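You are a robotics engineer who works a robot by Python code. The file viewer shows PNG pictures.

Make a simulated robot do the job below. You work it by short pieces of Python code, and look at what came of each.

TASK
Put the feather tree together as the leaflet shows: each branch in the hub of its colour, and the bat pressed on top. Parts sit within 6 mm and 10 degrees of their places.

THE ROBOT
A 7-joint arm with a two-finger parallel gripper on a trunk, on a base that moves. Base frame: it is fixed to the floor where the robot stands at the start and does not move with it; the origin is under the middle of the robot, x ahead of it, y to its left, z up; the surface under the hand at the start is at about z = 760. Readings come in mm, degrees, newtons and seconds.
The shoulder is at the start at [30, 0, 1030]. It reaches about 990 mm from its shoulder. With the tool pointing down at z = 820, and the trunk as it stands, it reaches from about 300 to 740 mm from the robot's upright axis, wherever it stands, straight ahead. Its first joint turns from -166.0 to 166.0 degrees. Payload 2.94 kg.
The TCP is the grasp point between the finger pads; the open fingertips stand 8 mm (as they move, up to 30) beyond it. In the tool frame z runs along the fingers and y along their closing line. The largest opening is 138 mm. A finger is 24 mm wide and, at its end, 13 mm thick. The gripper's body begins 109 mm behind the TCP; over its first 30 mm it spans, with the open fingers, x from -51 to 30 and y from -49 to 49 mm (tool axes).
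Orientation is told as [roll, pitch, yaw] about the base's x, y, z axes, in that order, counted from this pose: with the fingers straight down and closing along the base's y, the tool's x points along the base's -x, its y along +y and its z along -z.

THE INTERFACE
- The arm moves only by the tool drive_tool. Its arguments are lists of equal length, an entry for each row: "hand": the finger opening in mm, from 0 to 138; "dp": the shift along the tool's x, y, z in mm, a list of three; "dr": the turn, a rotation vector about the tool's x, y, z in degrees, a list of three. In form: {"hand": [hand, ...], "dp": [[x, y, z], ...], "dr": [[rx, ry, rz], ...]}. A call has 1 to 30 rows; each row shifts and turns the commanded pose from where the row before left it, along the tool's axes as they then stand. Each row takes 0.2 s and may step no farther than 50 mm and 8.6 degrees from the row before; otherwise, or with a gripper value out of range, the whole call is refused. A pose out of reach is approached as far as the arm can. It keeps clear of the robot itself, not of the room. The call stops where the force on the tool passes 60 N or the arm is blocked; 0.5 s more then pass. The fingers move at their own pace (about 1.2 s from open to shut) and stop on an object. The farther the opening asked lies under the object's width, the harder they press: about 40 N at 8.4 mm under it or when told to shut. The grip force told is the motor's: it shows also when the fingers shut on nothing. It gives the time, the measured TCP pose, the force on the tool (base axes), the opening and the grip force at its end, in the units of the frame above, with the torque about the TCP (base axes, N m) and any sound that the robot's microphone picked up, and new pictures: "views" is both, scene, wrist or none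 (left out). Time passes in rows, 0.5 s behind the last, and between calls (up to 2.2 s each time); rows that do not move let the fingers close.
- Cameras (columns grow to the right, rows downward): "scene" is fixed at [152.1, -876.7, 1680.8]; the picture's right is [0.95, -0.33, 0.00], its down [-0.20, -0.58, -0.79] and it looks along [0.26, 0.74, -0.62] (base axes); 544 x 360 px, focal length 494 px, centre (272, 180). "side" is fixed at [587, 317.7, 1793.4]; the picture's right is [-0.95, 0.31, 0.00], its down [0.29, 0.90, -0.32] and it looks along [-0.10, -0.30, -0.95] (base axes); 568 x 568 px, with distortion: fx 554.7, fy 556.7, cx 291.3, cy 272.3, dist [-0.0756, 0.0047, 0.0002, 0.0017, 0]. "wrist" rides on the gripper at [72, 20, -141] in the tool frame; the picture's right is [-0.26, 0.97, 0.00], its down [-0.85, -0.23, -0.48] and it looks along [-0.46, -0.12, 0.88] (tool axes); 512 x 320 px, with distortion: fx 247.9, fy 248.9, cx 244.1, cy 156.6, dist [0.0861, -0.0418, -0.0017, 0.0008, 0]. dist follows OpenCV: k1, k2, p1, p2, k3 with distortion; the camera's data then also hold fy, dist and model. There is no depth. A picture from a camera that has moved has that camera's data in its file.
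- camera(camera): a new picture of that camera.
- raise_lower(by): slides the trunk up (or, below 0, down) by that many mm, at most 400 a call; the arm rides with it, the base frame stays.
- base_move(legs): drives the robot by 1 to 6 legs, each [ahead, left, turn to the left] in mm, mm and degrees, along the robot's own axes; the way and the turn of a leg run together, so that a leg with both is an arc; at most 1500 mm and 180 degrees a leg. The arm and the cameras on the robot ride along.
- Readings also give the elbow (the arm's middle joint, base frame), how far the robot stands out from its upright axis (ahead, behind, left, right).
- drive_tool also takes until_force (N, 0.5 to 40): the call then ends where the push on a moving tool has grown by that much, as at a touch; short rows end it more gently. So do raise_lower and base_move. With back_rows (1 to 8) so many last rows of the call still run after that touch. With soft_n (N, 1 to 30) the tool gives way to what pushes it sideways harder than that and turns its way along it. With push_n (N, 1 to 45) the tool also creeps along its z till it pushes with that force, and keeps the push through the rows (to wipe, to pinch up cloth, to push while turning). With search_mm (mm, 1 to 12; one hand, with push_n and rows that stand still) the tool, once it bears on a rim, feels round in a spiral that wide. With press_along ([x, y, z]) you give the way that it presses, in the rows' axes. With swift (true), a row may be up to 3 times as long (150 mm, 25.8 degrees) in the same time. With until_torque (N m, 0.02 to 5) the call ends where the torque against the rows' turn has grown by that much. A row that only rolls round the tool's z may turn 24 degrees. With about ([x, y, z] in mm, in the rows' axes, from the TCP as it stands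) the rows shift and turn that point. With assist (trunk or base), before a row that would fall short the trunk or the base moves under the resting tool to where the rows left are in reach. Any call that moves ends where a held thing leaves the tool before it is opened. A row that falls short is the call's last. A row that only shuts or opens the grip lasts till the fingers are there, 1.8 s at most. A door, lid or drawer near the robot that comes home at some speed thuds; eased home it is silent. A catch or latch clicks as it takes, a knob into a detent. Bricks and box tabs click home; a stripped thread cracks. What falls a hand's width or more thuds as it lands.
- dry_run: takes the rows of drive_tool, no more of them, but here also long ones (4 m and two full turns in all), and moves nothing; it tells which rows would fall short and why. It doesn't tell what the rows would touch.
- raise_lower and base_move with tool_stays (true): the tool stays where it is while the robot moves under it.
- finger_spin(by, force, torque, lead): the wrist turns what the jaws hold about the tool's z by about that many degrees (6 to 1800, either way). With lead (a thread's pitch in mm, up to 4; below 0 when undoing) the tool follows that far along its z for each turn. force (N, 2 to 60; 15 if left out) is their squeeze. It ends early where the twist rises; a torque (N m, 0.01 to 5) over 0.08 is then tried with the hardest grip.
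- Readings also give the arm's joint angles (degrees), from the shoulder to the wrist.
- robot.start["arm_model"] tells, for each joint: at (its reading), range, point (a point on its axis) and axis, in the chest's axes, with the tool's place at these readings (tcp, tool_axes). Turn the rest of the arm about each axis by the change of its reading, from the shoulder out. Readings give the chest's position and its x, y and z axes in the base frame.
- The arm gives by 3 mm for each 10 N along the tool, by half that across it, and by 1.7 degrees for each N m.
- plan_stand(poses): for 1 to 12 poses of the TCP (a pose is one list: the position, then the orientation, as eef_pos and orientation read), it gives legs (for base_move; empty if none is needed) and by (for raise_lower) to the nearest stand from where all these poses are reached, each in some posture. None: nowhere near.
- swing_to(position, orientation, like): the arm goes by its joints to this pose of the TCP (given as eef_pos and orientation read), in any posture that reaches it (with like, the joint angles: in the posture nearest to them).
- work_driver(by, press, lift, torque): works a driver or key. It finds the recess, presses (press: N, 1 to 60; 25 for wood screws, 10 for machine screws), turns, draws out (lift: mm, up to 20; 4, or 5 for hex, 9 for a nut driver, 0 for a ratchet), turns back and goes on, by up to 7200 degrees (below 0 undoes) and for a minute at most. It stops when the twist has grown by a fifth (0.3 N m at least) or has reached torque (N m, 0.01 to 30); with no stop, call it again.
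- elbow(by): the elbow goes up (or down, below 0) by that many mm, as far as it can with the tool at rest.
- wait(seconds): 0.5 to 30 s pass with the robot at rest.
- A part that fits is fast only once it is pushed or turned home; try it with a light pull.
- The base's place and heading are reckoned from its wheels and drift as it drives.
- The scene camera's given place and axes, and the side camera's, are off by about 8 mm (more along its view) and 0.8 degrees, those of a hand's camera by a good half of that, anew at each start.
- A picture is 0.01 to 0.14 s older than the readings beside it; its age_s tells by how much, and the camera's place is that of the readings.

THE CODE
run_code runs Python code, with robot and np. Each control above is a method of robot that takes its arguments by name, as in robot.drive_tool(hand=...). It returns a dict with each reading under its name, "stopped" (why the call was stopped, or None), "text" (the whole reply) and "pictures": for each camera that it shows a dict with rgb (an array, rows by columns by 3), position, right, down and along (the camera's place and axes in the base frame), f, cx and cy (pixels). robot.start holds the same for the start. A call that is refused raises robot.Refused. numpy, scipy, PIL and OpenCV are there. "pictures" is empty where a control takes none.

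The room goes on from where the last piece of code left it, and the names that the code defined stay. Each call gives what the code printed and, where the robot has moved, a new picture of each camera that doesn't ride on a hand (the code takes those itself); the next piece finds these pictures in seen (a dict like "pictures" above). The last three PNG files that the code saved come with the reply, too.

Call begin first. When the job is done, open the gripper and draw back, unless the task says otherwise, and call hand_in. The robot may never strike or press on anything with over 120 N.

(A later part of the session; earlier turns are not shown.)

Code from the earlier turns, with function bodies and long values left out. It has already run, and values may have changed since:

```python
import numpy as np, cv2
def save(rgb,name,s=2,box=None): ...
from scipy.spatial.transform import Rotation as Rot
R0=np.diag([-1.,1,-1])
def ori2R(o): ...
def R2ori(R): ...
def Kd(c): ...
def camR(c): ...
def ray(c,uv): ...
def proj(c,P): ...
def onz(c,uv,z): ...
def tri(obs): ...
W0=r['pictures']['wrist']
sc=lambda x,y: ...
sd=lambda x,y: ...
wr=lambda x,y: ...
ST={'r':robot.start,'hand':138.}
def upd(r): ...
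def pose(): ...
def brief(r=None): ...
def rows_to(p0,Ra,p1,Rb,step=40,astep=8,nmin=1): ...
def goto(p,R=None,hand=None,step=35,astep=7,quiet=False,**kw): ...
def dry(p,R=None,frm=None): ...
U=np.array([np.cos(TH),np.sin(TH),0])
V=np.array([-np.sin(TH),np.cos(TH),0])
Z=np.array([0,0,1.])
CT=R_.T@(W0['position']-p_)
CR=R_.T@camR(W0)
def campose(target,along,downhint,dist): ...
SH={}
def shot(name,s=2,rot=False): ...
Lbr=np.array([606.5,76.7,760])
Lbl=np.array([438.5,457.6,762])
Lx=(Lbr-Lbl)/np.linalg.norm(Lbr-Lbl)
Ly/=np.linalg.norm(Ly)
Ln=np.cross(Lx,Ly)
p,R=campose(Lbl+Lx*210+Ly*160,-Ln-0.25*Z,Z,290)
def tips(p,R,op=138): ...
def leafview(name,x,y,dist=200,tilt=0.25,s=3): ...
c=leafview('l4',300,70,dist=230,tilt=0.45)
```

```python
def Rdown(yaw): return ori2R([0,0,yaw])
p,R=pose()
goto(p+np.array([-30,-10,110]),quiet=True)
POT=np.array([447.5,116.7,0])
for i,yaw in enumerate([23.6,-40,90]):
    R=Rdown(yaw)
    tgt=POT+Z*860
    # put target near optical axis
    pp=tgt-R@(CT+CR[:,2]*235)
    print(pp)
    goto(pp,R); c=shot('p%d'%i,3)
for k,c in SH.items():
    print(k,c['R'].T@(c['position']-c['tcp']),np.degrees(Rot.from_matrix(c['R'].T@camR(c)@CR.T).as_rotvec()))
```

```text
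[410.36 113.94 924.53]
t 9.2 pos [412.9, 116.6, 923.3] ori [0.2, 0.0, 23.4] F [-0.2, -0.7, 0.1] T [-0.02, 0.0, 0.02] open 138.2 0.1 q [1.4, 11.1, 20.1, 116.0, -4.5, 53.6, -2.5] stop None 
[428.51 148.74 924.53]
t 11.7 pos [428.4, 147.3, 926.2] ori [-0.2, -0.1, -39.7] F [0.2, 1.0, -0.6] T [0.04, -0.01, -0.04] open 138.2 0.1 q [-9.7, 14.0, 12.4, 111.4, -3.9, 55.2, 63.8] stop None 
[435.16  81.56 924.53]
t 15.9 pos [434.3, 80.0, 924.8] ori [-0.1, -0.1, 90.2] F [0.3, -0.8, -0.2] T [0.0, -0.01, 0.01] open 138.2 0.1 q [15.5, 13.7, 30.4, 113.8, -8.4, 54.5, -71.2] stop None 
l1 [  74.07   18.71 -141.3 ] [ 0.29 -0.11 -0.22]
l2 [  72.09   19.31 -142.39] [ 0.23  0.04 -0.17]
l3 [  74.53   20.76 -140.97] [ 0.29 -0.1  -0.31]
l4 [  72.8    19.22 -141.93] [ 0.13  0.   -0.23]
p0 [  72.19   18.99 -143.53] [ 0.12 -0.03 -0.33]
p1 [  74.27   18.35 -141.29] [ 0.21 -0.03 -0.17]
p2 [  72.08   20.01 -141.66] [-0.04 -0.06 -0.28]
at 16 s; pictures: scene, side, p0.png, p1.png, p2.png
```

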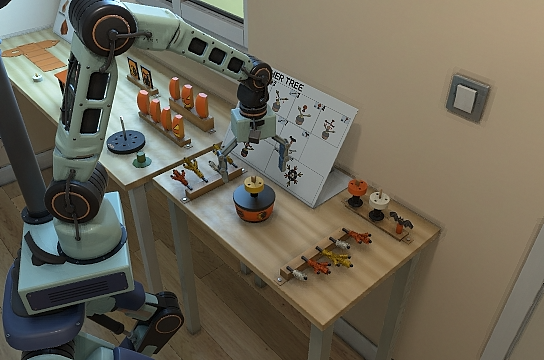

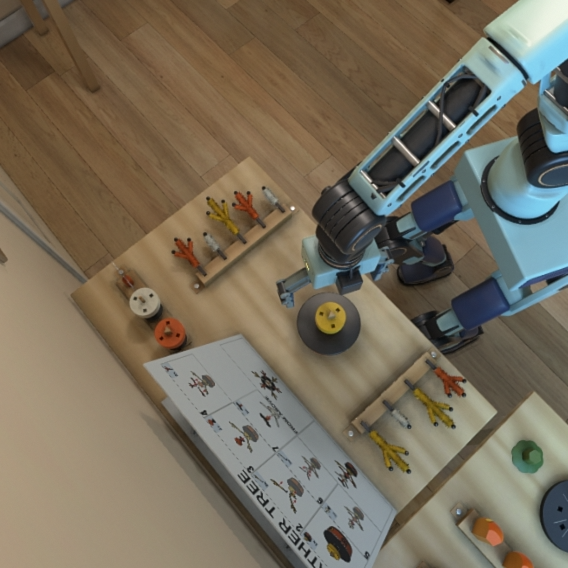

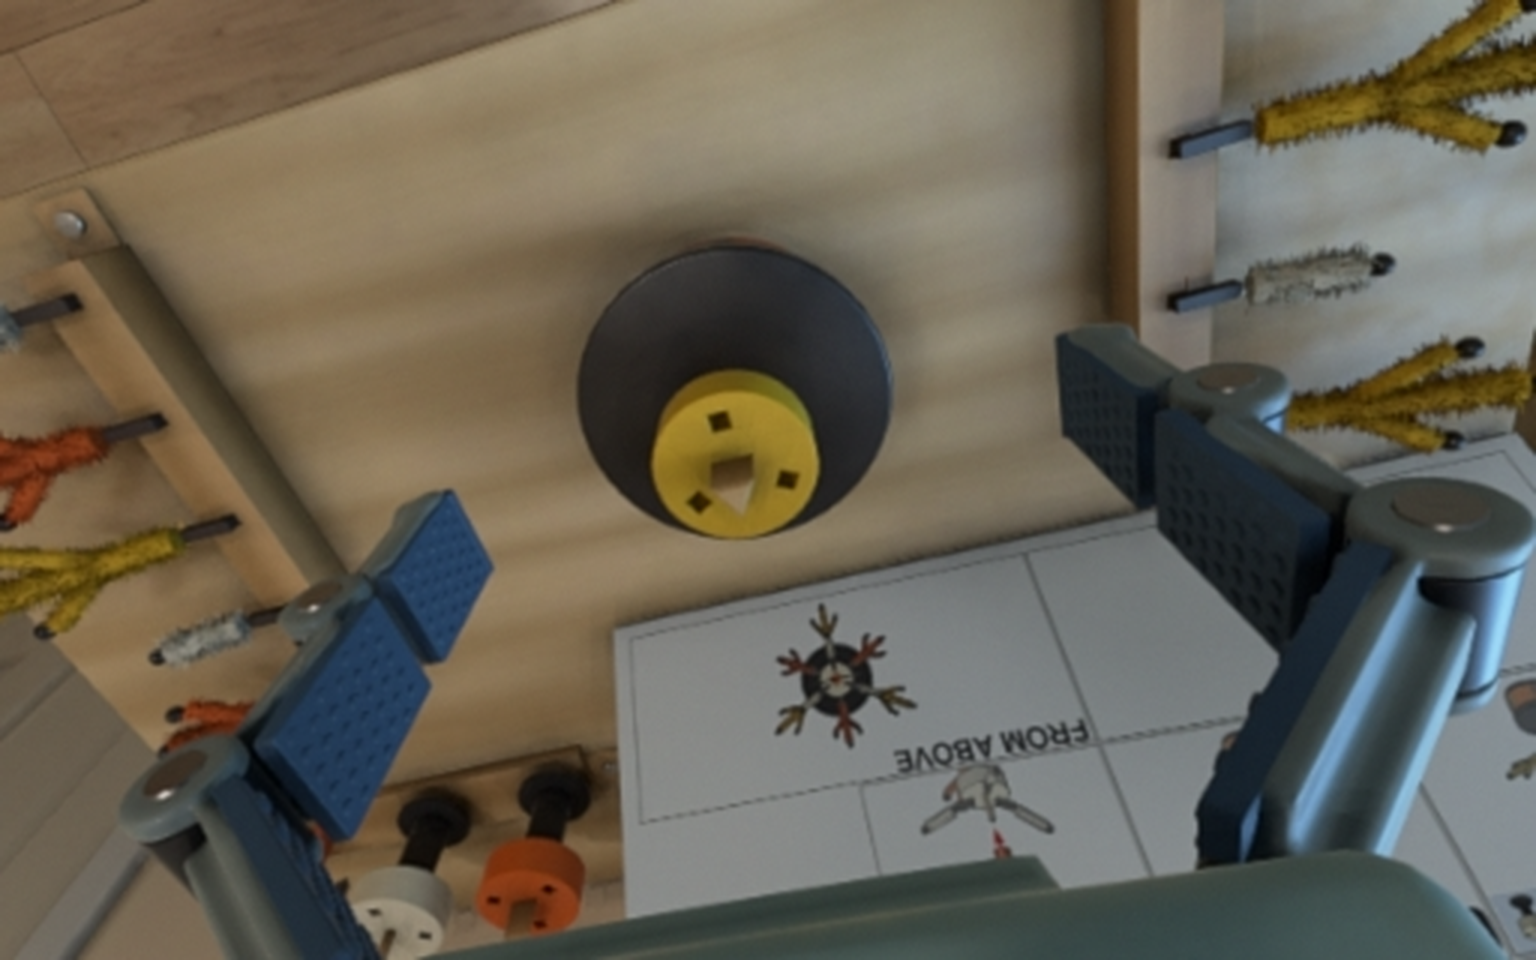

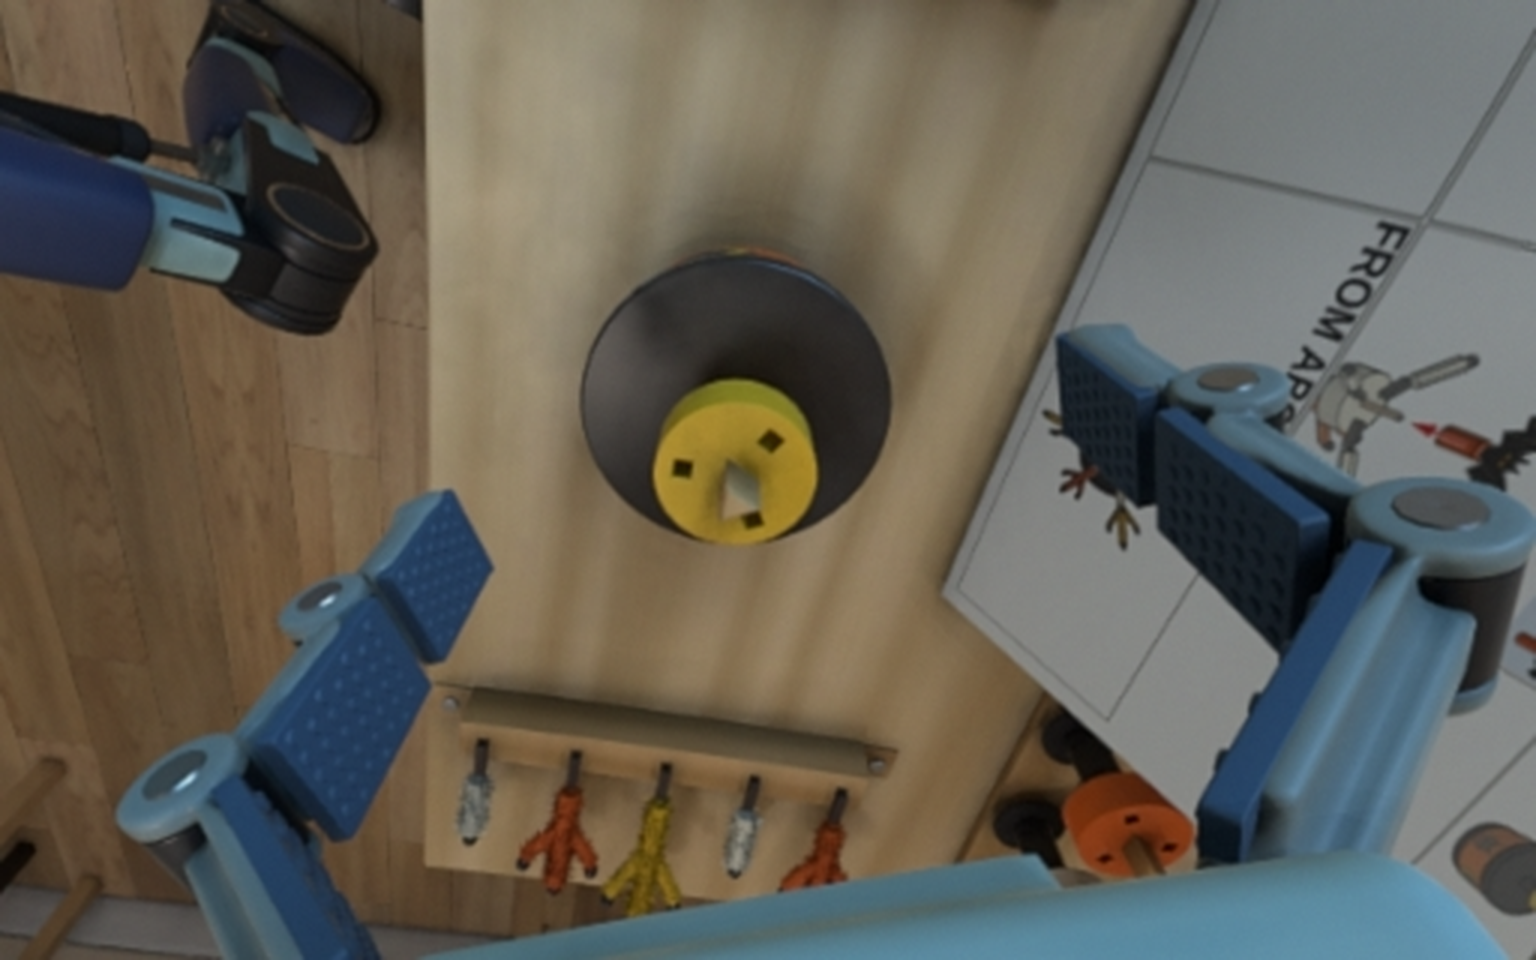

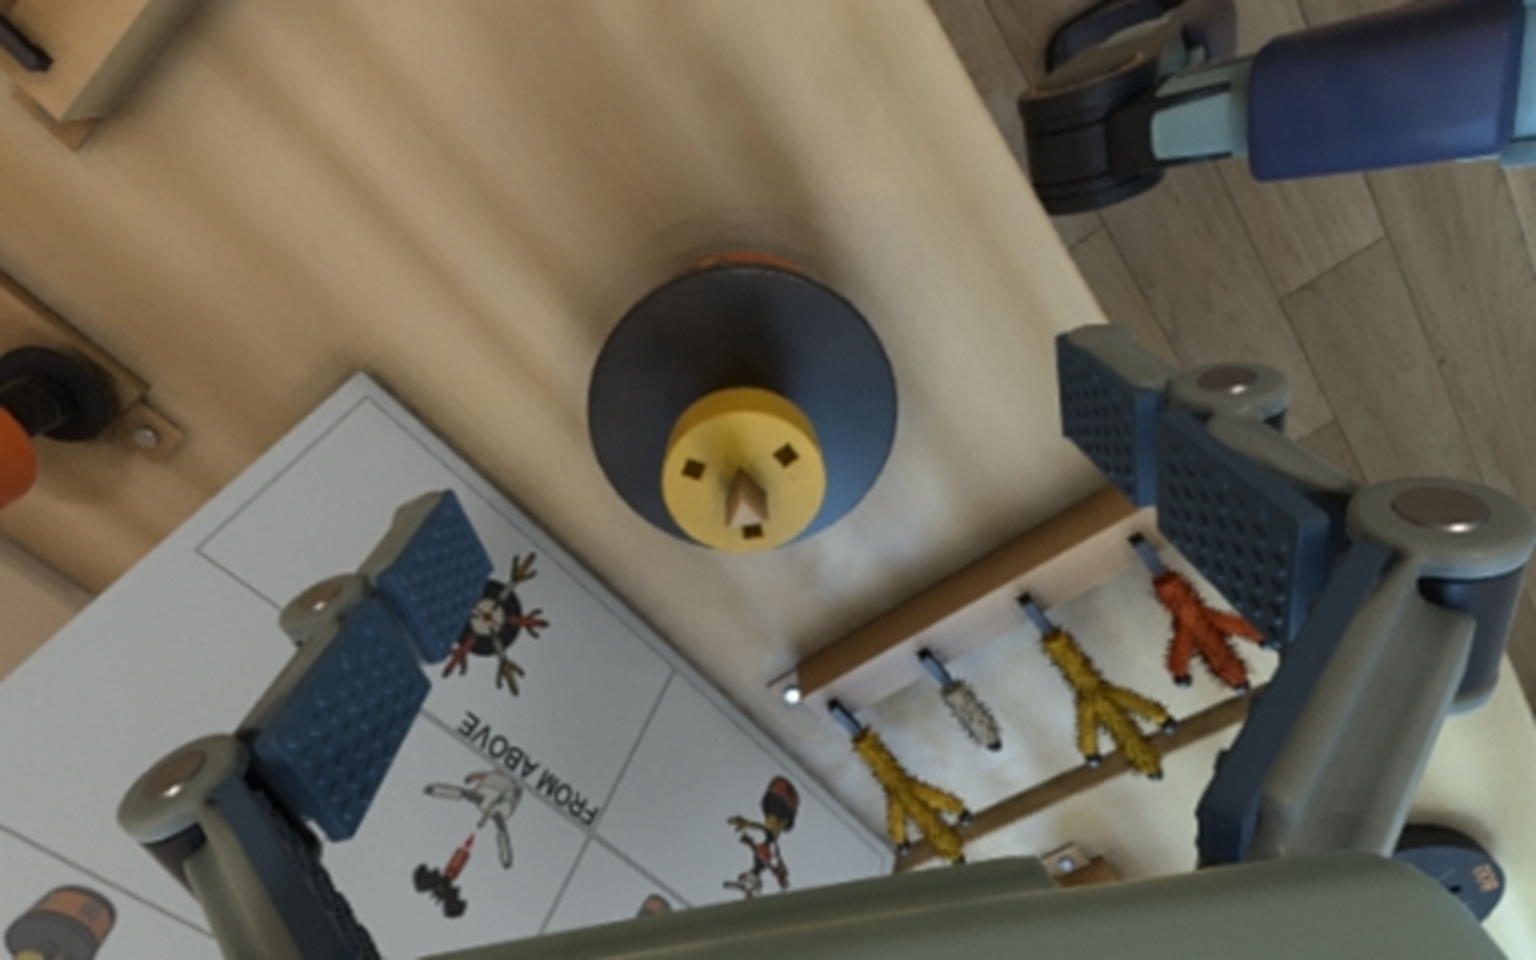

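```python
def blob(c,uv,r=6,dark=True,ch=None):
    img=np.asarray(c['rgb']).astype(float)
    g=img.mean(2) if ch is None else img[:,:,ch]
    if not dark: g=-g
    u,v=uv
    for it in range(4):
        x0,y0=int(round(u)),int(round(v))
        ys,xs=np.mgrid[y0-r-1:y0+r+2,x0-r-1:x0+r+2]
        w=g[ys,xs]; d=np.hypot(xs-u,ys-v)
        bg=np.median(w[(d>r-1)&(d<r+1)]); mn=w[d<r].min()
        ww=np.clip((bg-w)/(bg-mn)-0.25,0,0.5)*(d<=r)
        u,v=(ww*xs).sum()/ww.sum(),(ww*ys).sum()/ww.sum()
    return np.array([u,v])
f3=lambda x,y:np.array([(x+.5)/3-.5,(y+.5)/3-.5])
SH['w0']=W0; W0['tcp'],W0['R']=np.array(robot.start['eef_pos']),ori2R(robot.start['orientation'])
H={'A':{'p0':(720,421),'p1':(682,468),'p2':(786,455)},'B':{'p0':(787,480),'p1':(770,440),'p2':(752,531)},'C':{'p0':(698,501),'p2':(693,468)}}
for k,o in H.items():
    obs=[(SH[n],blob(SH[n],f3(*uv),6,ch=0)) for n,uv in o.items()]
    print(k,*tri(obs))
```

```text
A [428.58 112.72 869.03] [[-2.1, -1.2], [-2.4, -2.0], [-3.1, 3.2]]
B [444.59 135.68 869.69] [[-1.8, -0.9], [-2.4, -2.1], [-2.7, 2.9]]
C [455.28 110.48 867.88] [[-1.4, -2.6], [-1.6, 2.6]]
at 16 s; pictures: none, as the robot has not moved
```

```python
def uvz(u,v,z): return U*u+V*v+Z*z
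def touv(P): P=np.array(P); return np.array([P@U,P@V,P[2]])
def Rt(yaw,tilt=0,side=0):
    # tool down at yaw, then leaned so that the fingers point forward (away from the camera) by tilt
    return Rot.from_euler('z',yaw,degrees=True).as_matrix()@Rot.from_euler('y',-tilt,degrees=True).as_matrix()@Rot.from_euler('x',side,degrees=True).as_matrix()@R0
def view(name,tgt,R,dist=235,s=3,go=True):
    pp=tgt-R@(CT+CR[:,2]*dist)
    tp=tips(pp,R,ST['hand'])
    print(name,'tcp uvz',touv(pp),'leaf clear',min((t-Lbr)@Ln for t in tp),'minz',min(t[2] for t in tp))
    if go:
        goto(pp,R); return shot(name,s)
    else: dry(pp,R)
view('a1',uvz(440,120,800),Rt(113.6),260)
view('a2',uvz(420,130,800),Rt(60,10),250)
view('a3',uvz(410,130,800),Rt(23.6,20),260)
```

```text
a1 tcp uvz [424.56  73.39 886.52] leaf clear 125.67079077347472 minz 876.5237668459997
t 17.6 pos [359.9, 240.1, 885.2] ori [0.1, 0.3, 113.4] F [0.3, 0.6, 0.2] T [0.0, 0.0, 0.0] open 138.2 0.0 q [-2.9, 18.8, 38.7, 117.1, -15.7, 49.3, -62.9] stop None 
a2 tcp uvz [367.4  108.86 869.25] leaf clear 187.609543983515 minz 857.3162375138202
t 19.6 pos [294.0, 248.7, 868.5] ori [0.0, -10.0, 59.6] F [0.5, 0.4, 0.4] T [0.01, 0.04, -0.03] open 138.2 0.0 q [-7.8, 6.3, 34.5, 135.1, -1.0, 30.3, -17.0] stop None 
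a3 tcp uvz [336.61 145.44 865.37] leaf clear 251.73374669044588 minz 851.8639549610507
t 23.2 pos [247.8, 265.9, 867.3] ori [0.1, -20.1, 23.8] F [-0.4, -0.1, -0.6] T [0.01, -0.03, -0.04] open 138.2 0.0 q [28.3, 7.6, 90.7, 145.0, -48.4, 26.6, 79.6] stop None
at 23 s; pictures: scene, side, a1.png, a2.png, a3.png
```

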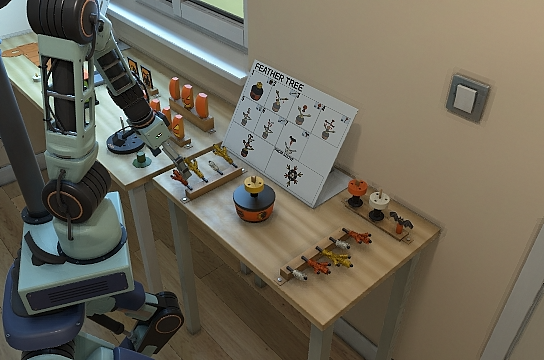

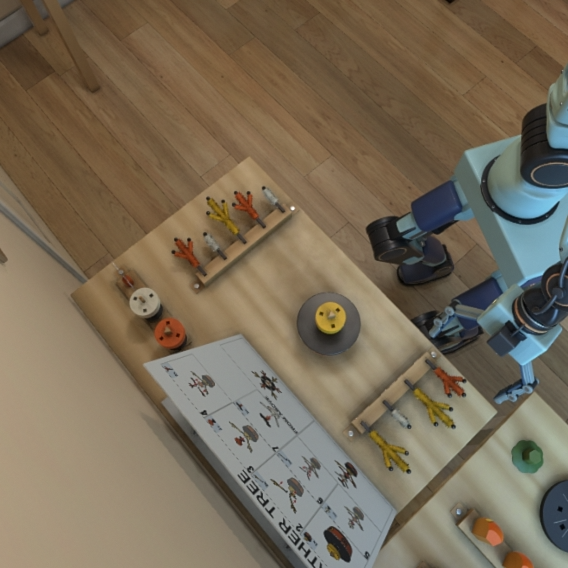

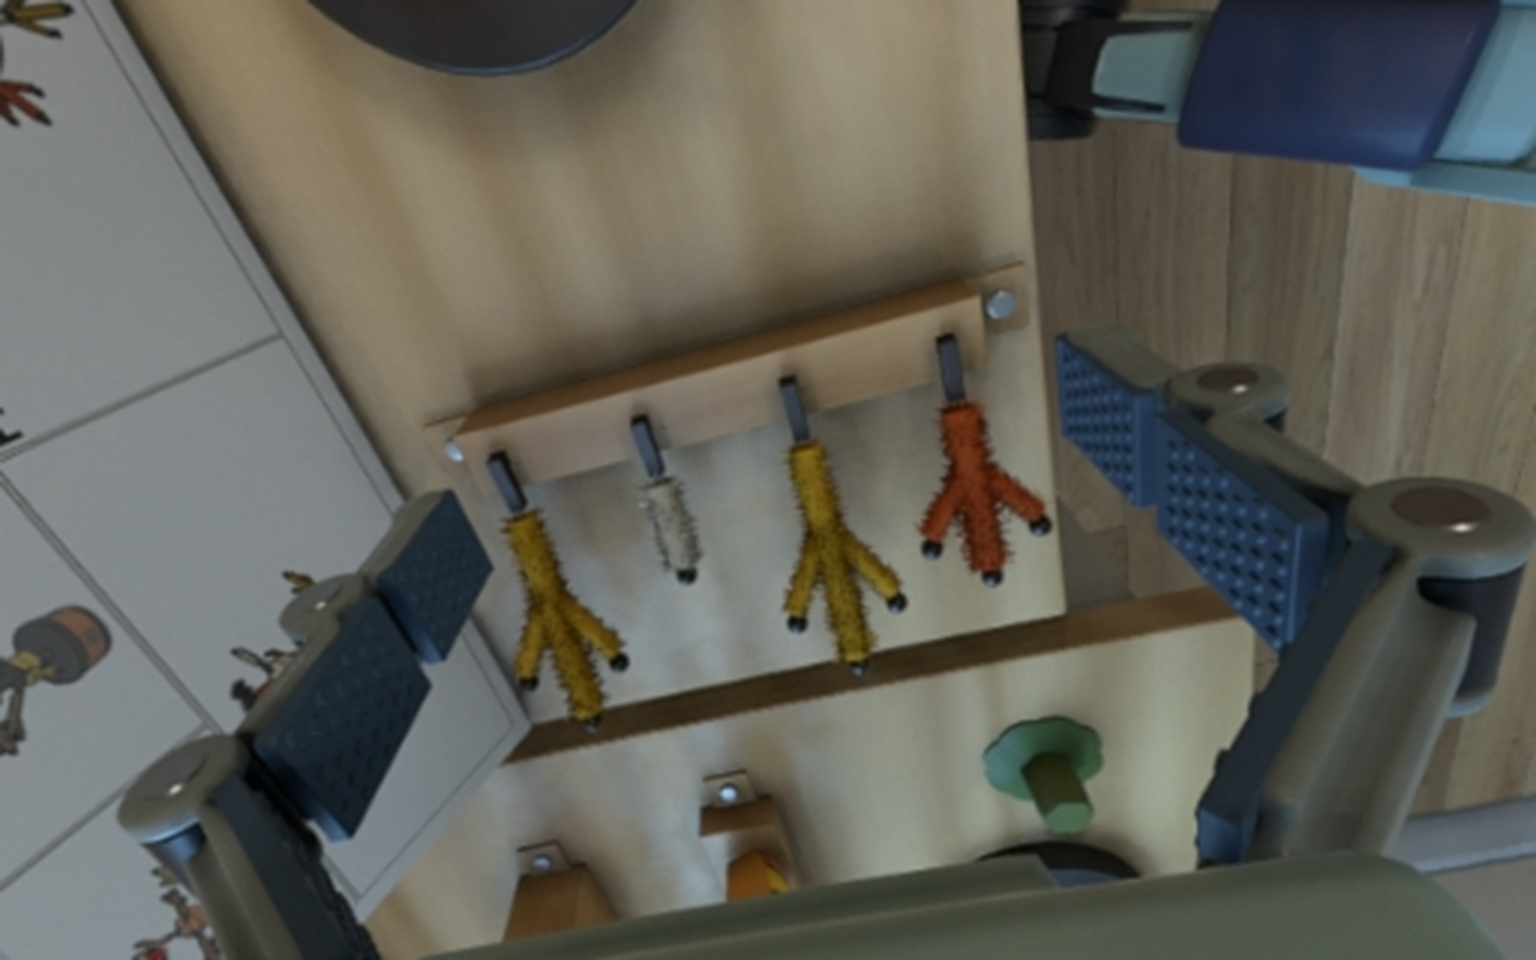

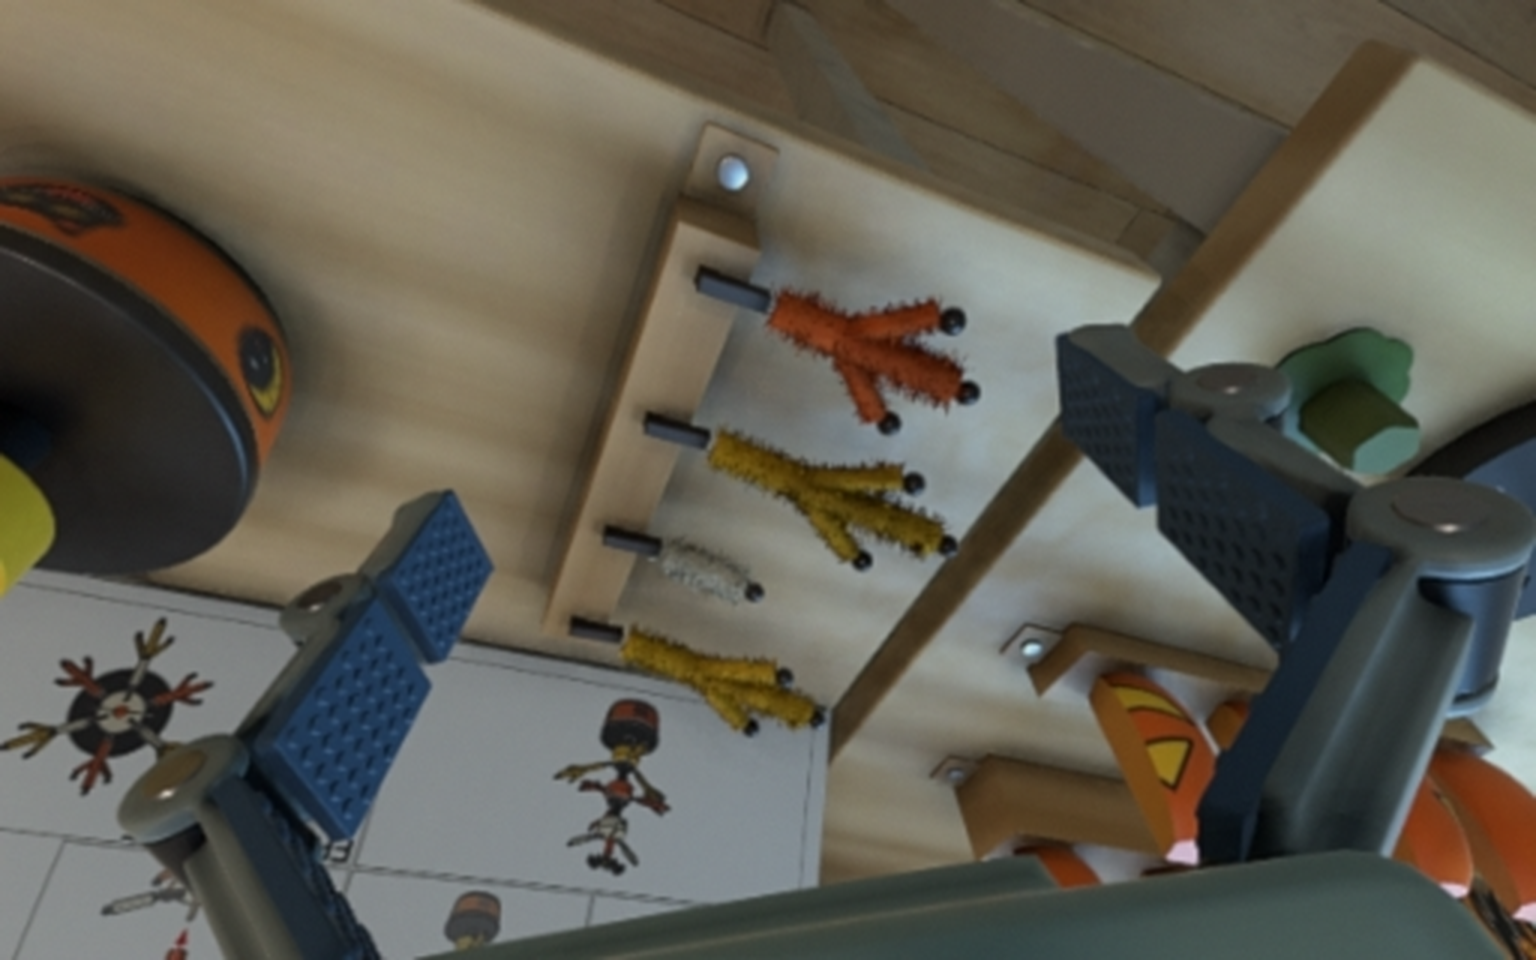

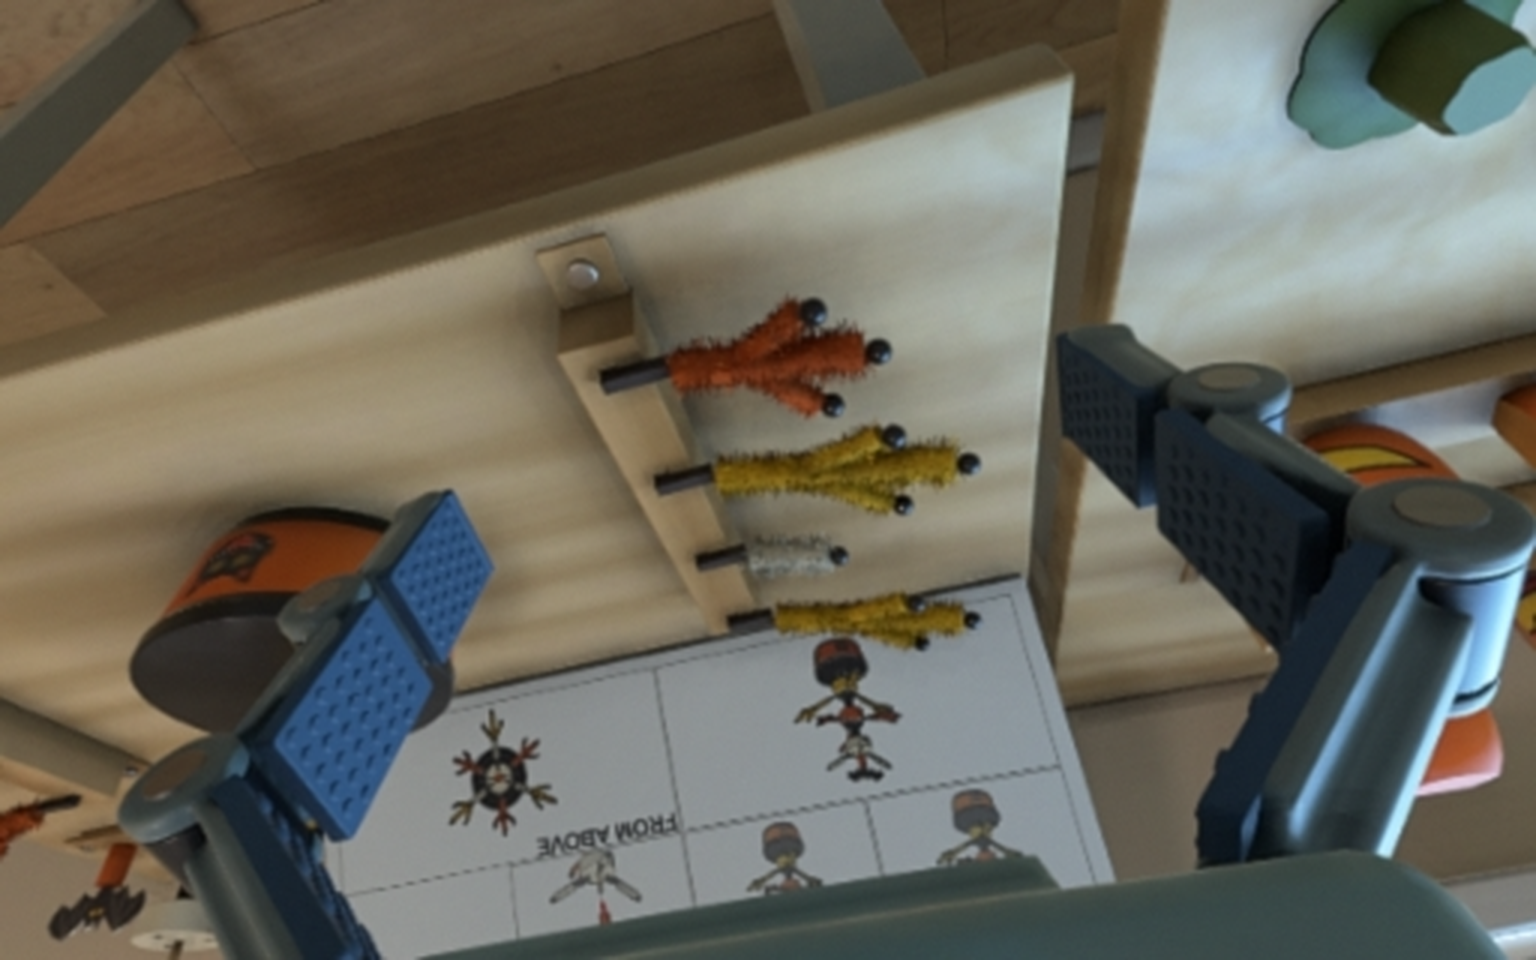

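```python
goto(uvz(400,80,980),Rt(23.6))
goto(uvz(420,-200,980),Rt(-20))
view('b1',uvz(460,-320,800),Rt(-66.4),270)
view('b2',uvz(450,-330,800),Rt(-10,10),260)
view('b3',uvz(470,-330,800),Rt(50,10),270)
```

```text
t 24.8 pos [336.8, 234.1, 977.5] ori [0.1, 0.3, 23.7] F [0.5, -0.7, 0.4] T [0.01, 0.01, 0.04] open 138.2 0.0 q [34.9, 32.7, 92.8, 113.8, -34.4, 71.7, 47.0] stop None 
t 27.1 pos [465.5, -16.3, 982.6] ori [0.1, -0.1, -20.4] F [0.5, -0.4, 0.3] T [-0.05, 0.01, -0.04] open 138.2 0.2 q [62.9, 35.2, 83.4, 104.5, -36.4, 74.2, 50.6] stop None 
b1 tcp uvz [ 476.69 -268.81  895.32] leaf clear 86.55288429409623 minz 885.3219761635665
t 29.0 pos [544.0, -54.9, 894.0] ori [0.1, -0.2, -66.2] F [-0.4, 0.9, 0.8] T [0.0, -0.04, -0.01] open 138.2 0.1 q [45.9, 43.1, 59.4, 94.0, -40.1, 66.6, 89.8] stop None 
b2 tcp uvz [ 407.8  -283.42  877.12] leaf clear 160.38137244441205 minz 865.1841546811314
t 31.2 pos [486.4, -95.1, 879.4] ori [0.0, -10.1, -9.6] F [-0.4, 0.1, 0.6] T [-0.03, 0.01, -0.01] open 138.2 0.1 q [69.4, 41.3, 75.1, 116.0, -54.4, 53.3, 42.0] stop None 
b3 tcp uvz [ 402.59 -344.83  884.98] leaf clear 176.83576554869742 minz 873.0520718484428
t 33.4 pos [507.3, -156.1, 883.9] ori [0.6, -10.0, 50.1] F [0.5, -0.1, -0.3] T [0.0, 0.0, 0.0] open 138.2 0.1 q [74.7, 60.7, 83.6, 101.0, -56.4, 70.6, -29.6] stop None
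at 33 s; pictures: scene, side, b1.png, b2.png, b3.png
```

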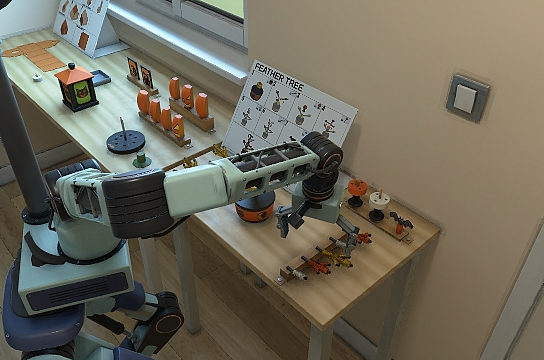

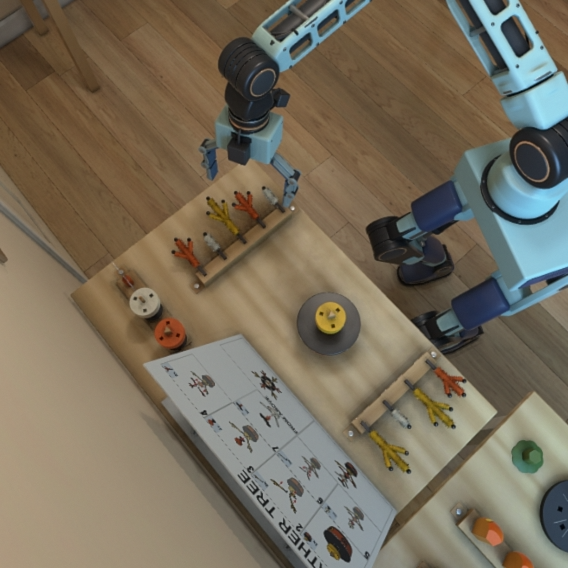

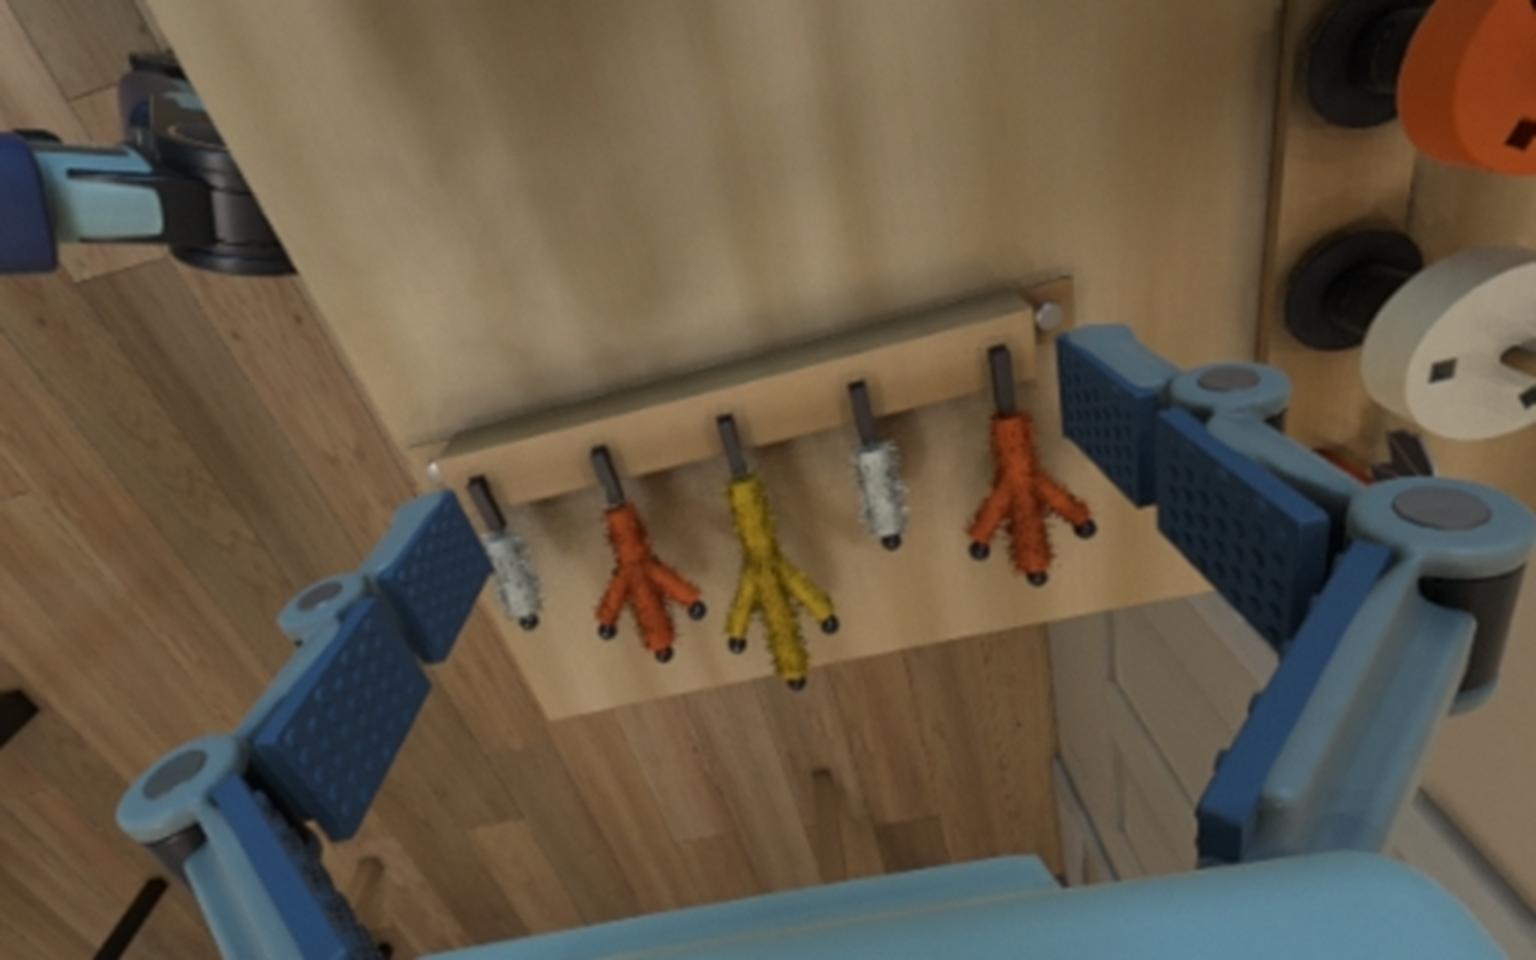

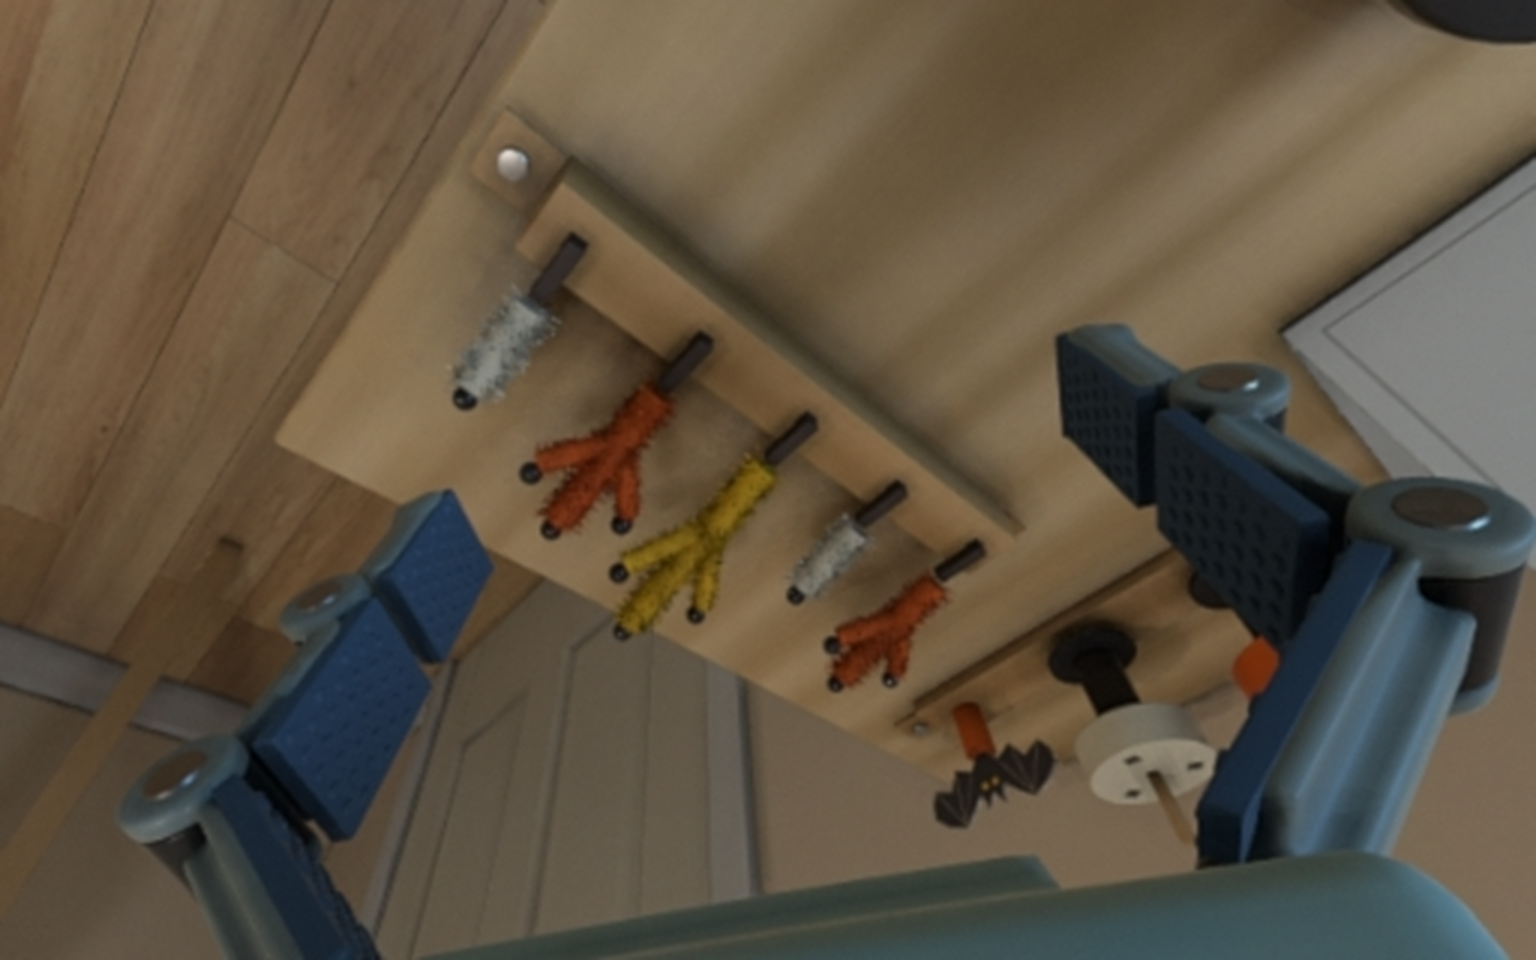

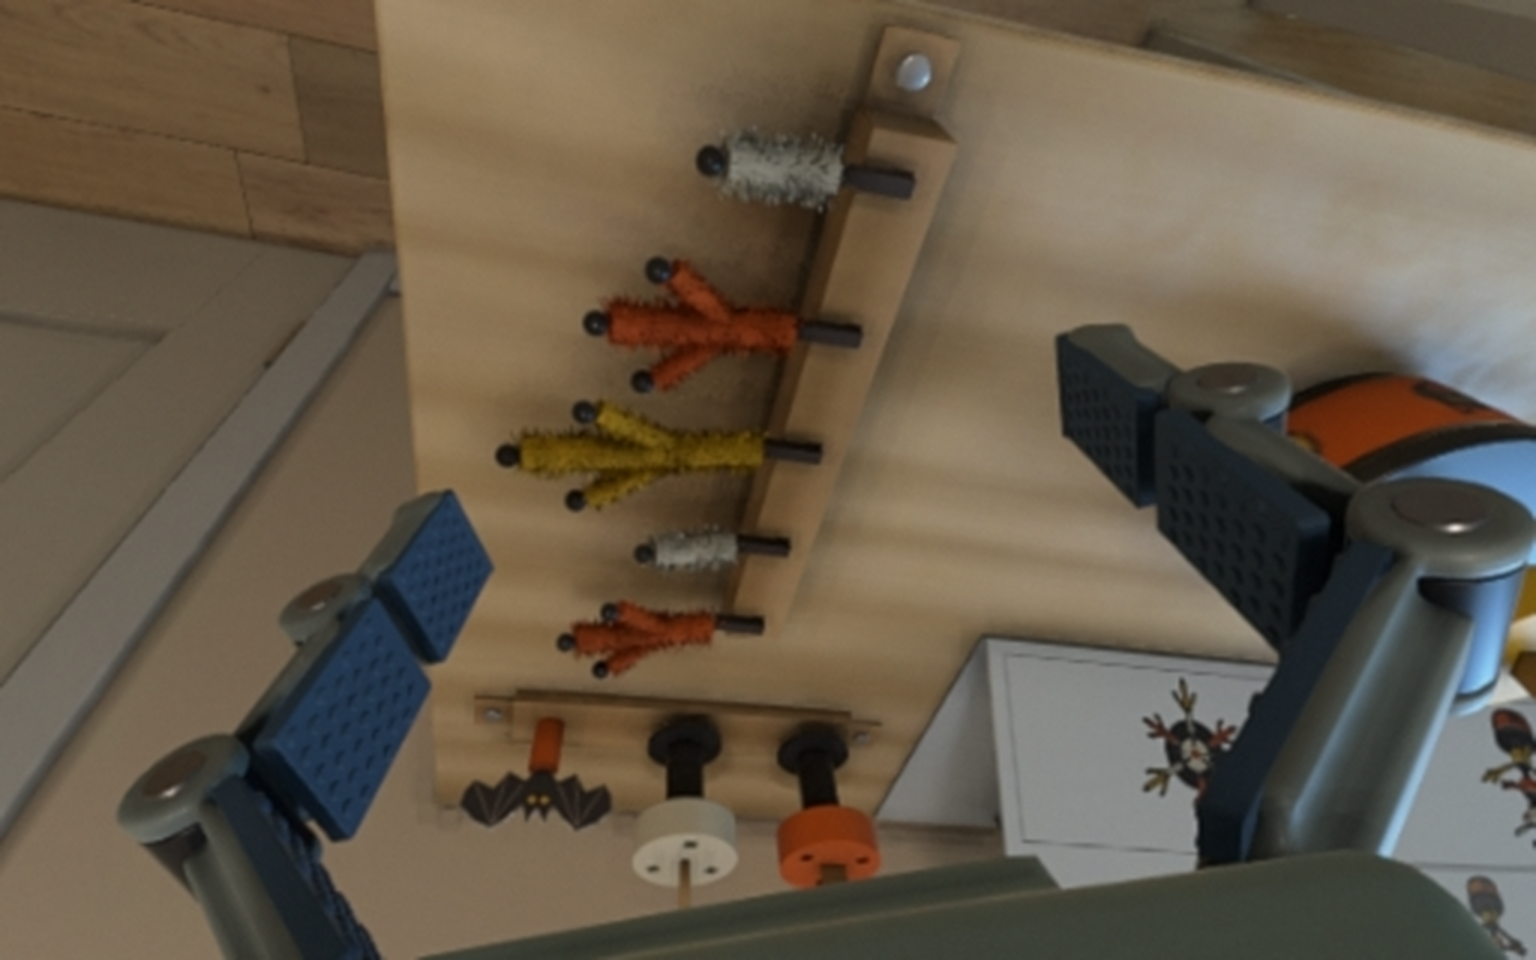

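```python
goto(uvz(450,-320,960),Rt(23.6))
print(ST['r']['elbow'])
r=upd(robot.elbow(by=300)); brief(); print(r['elbow'])
view('h1',uvz(682,-310,820),Rt(23.6,10),270)
view('h2',uvz(670,-310,820),Rt(70,5),280)
view('h3',uvz(670,-320,820),Rt(-20,5),280)
```

```text
t 34.8 pos [541.7, -113.3, 959.5] ori [-0.4, -0.3, 23.0] F [0.4, 0.2, -0.5] T [0.02, 0.02, 0.02] open 138.2 0.1 q [58.3, 50.5, 78.7, 87.7, -50.0, 82.6, -0.2] stop None 
[207.9, -220.8, 1254.3]
t 37.1 pos [541.8, -112.9, 959.0] ori [-0.3, -0.2, 23.3] F [1.1, -0.4, -0.7] T [-0.03, 0.05, 0.0] open 138.2 0.0 q [13.9, 25.7, 2.0, 87.8, -1.0, 66.1, -34.8] stop None 
[213.3, -44.6, 1340.2]
h1 tcp uvz [ 615.03 -293.31  904.98] leaf clear 31.42246627298668 minz 893.0520718484428
t 38.6 pos [679.8, -20.5, 905.3] ori [0.0, -9.5, 23.4] F [0.6, 0.0, 1.2] T [0.0, 0.0, 0.04] open 138.2 0.0 q [6.5, 43.2, 4.9, 68.1, 1.0, 60.2, -27.0] stop None 
h2 tcp uvz [ 612.44 -344.45  918.86] leaf clear -6.583782095019491 minz 907.8543997635124
t 40.4 pos [699.0, -72.7, 917.6] ori [-0.1, -5.3, 70.2] F [-0.3, -0.6, -0.2] T [0.01, 0.01, -0.02] open 138.2 0.1 q [13.4, 55.8, 13.7, 43.2, -6.3, 80.3, -74.9] stop None 
h3 tcp uvz [ 635.55 -262.44  918.86] leaf clear -25.57497666920624 minz 907.8543997635124
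t 43.3 pos [686.1, 14.4, 920.1] ori [-0.2, -5.6, -20.3] F [-0.2, 0.8, -0.7] T [-0.05, -0.03, -0.02] open 138.2 0.1 q [-5.1, 47.1, -5.9, 58.3, 2.3, 69.7, 21.0] stop None
at 43 s; pictures: scene, side, h1.png, h2.png, h3.png
```

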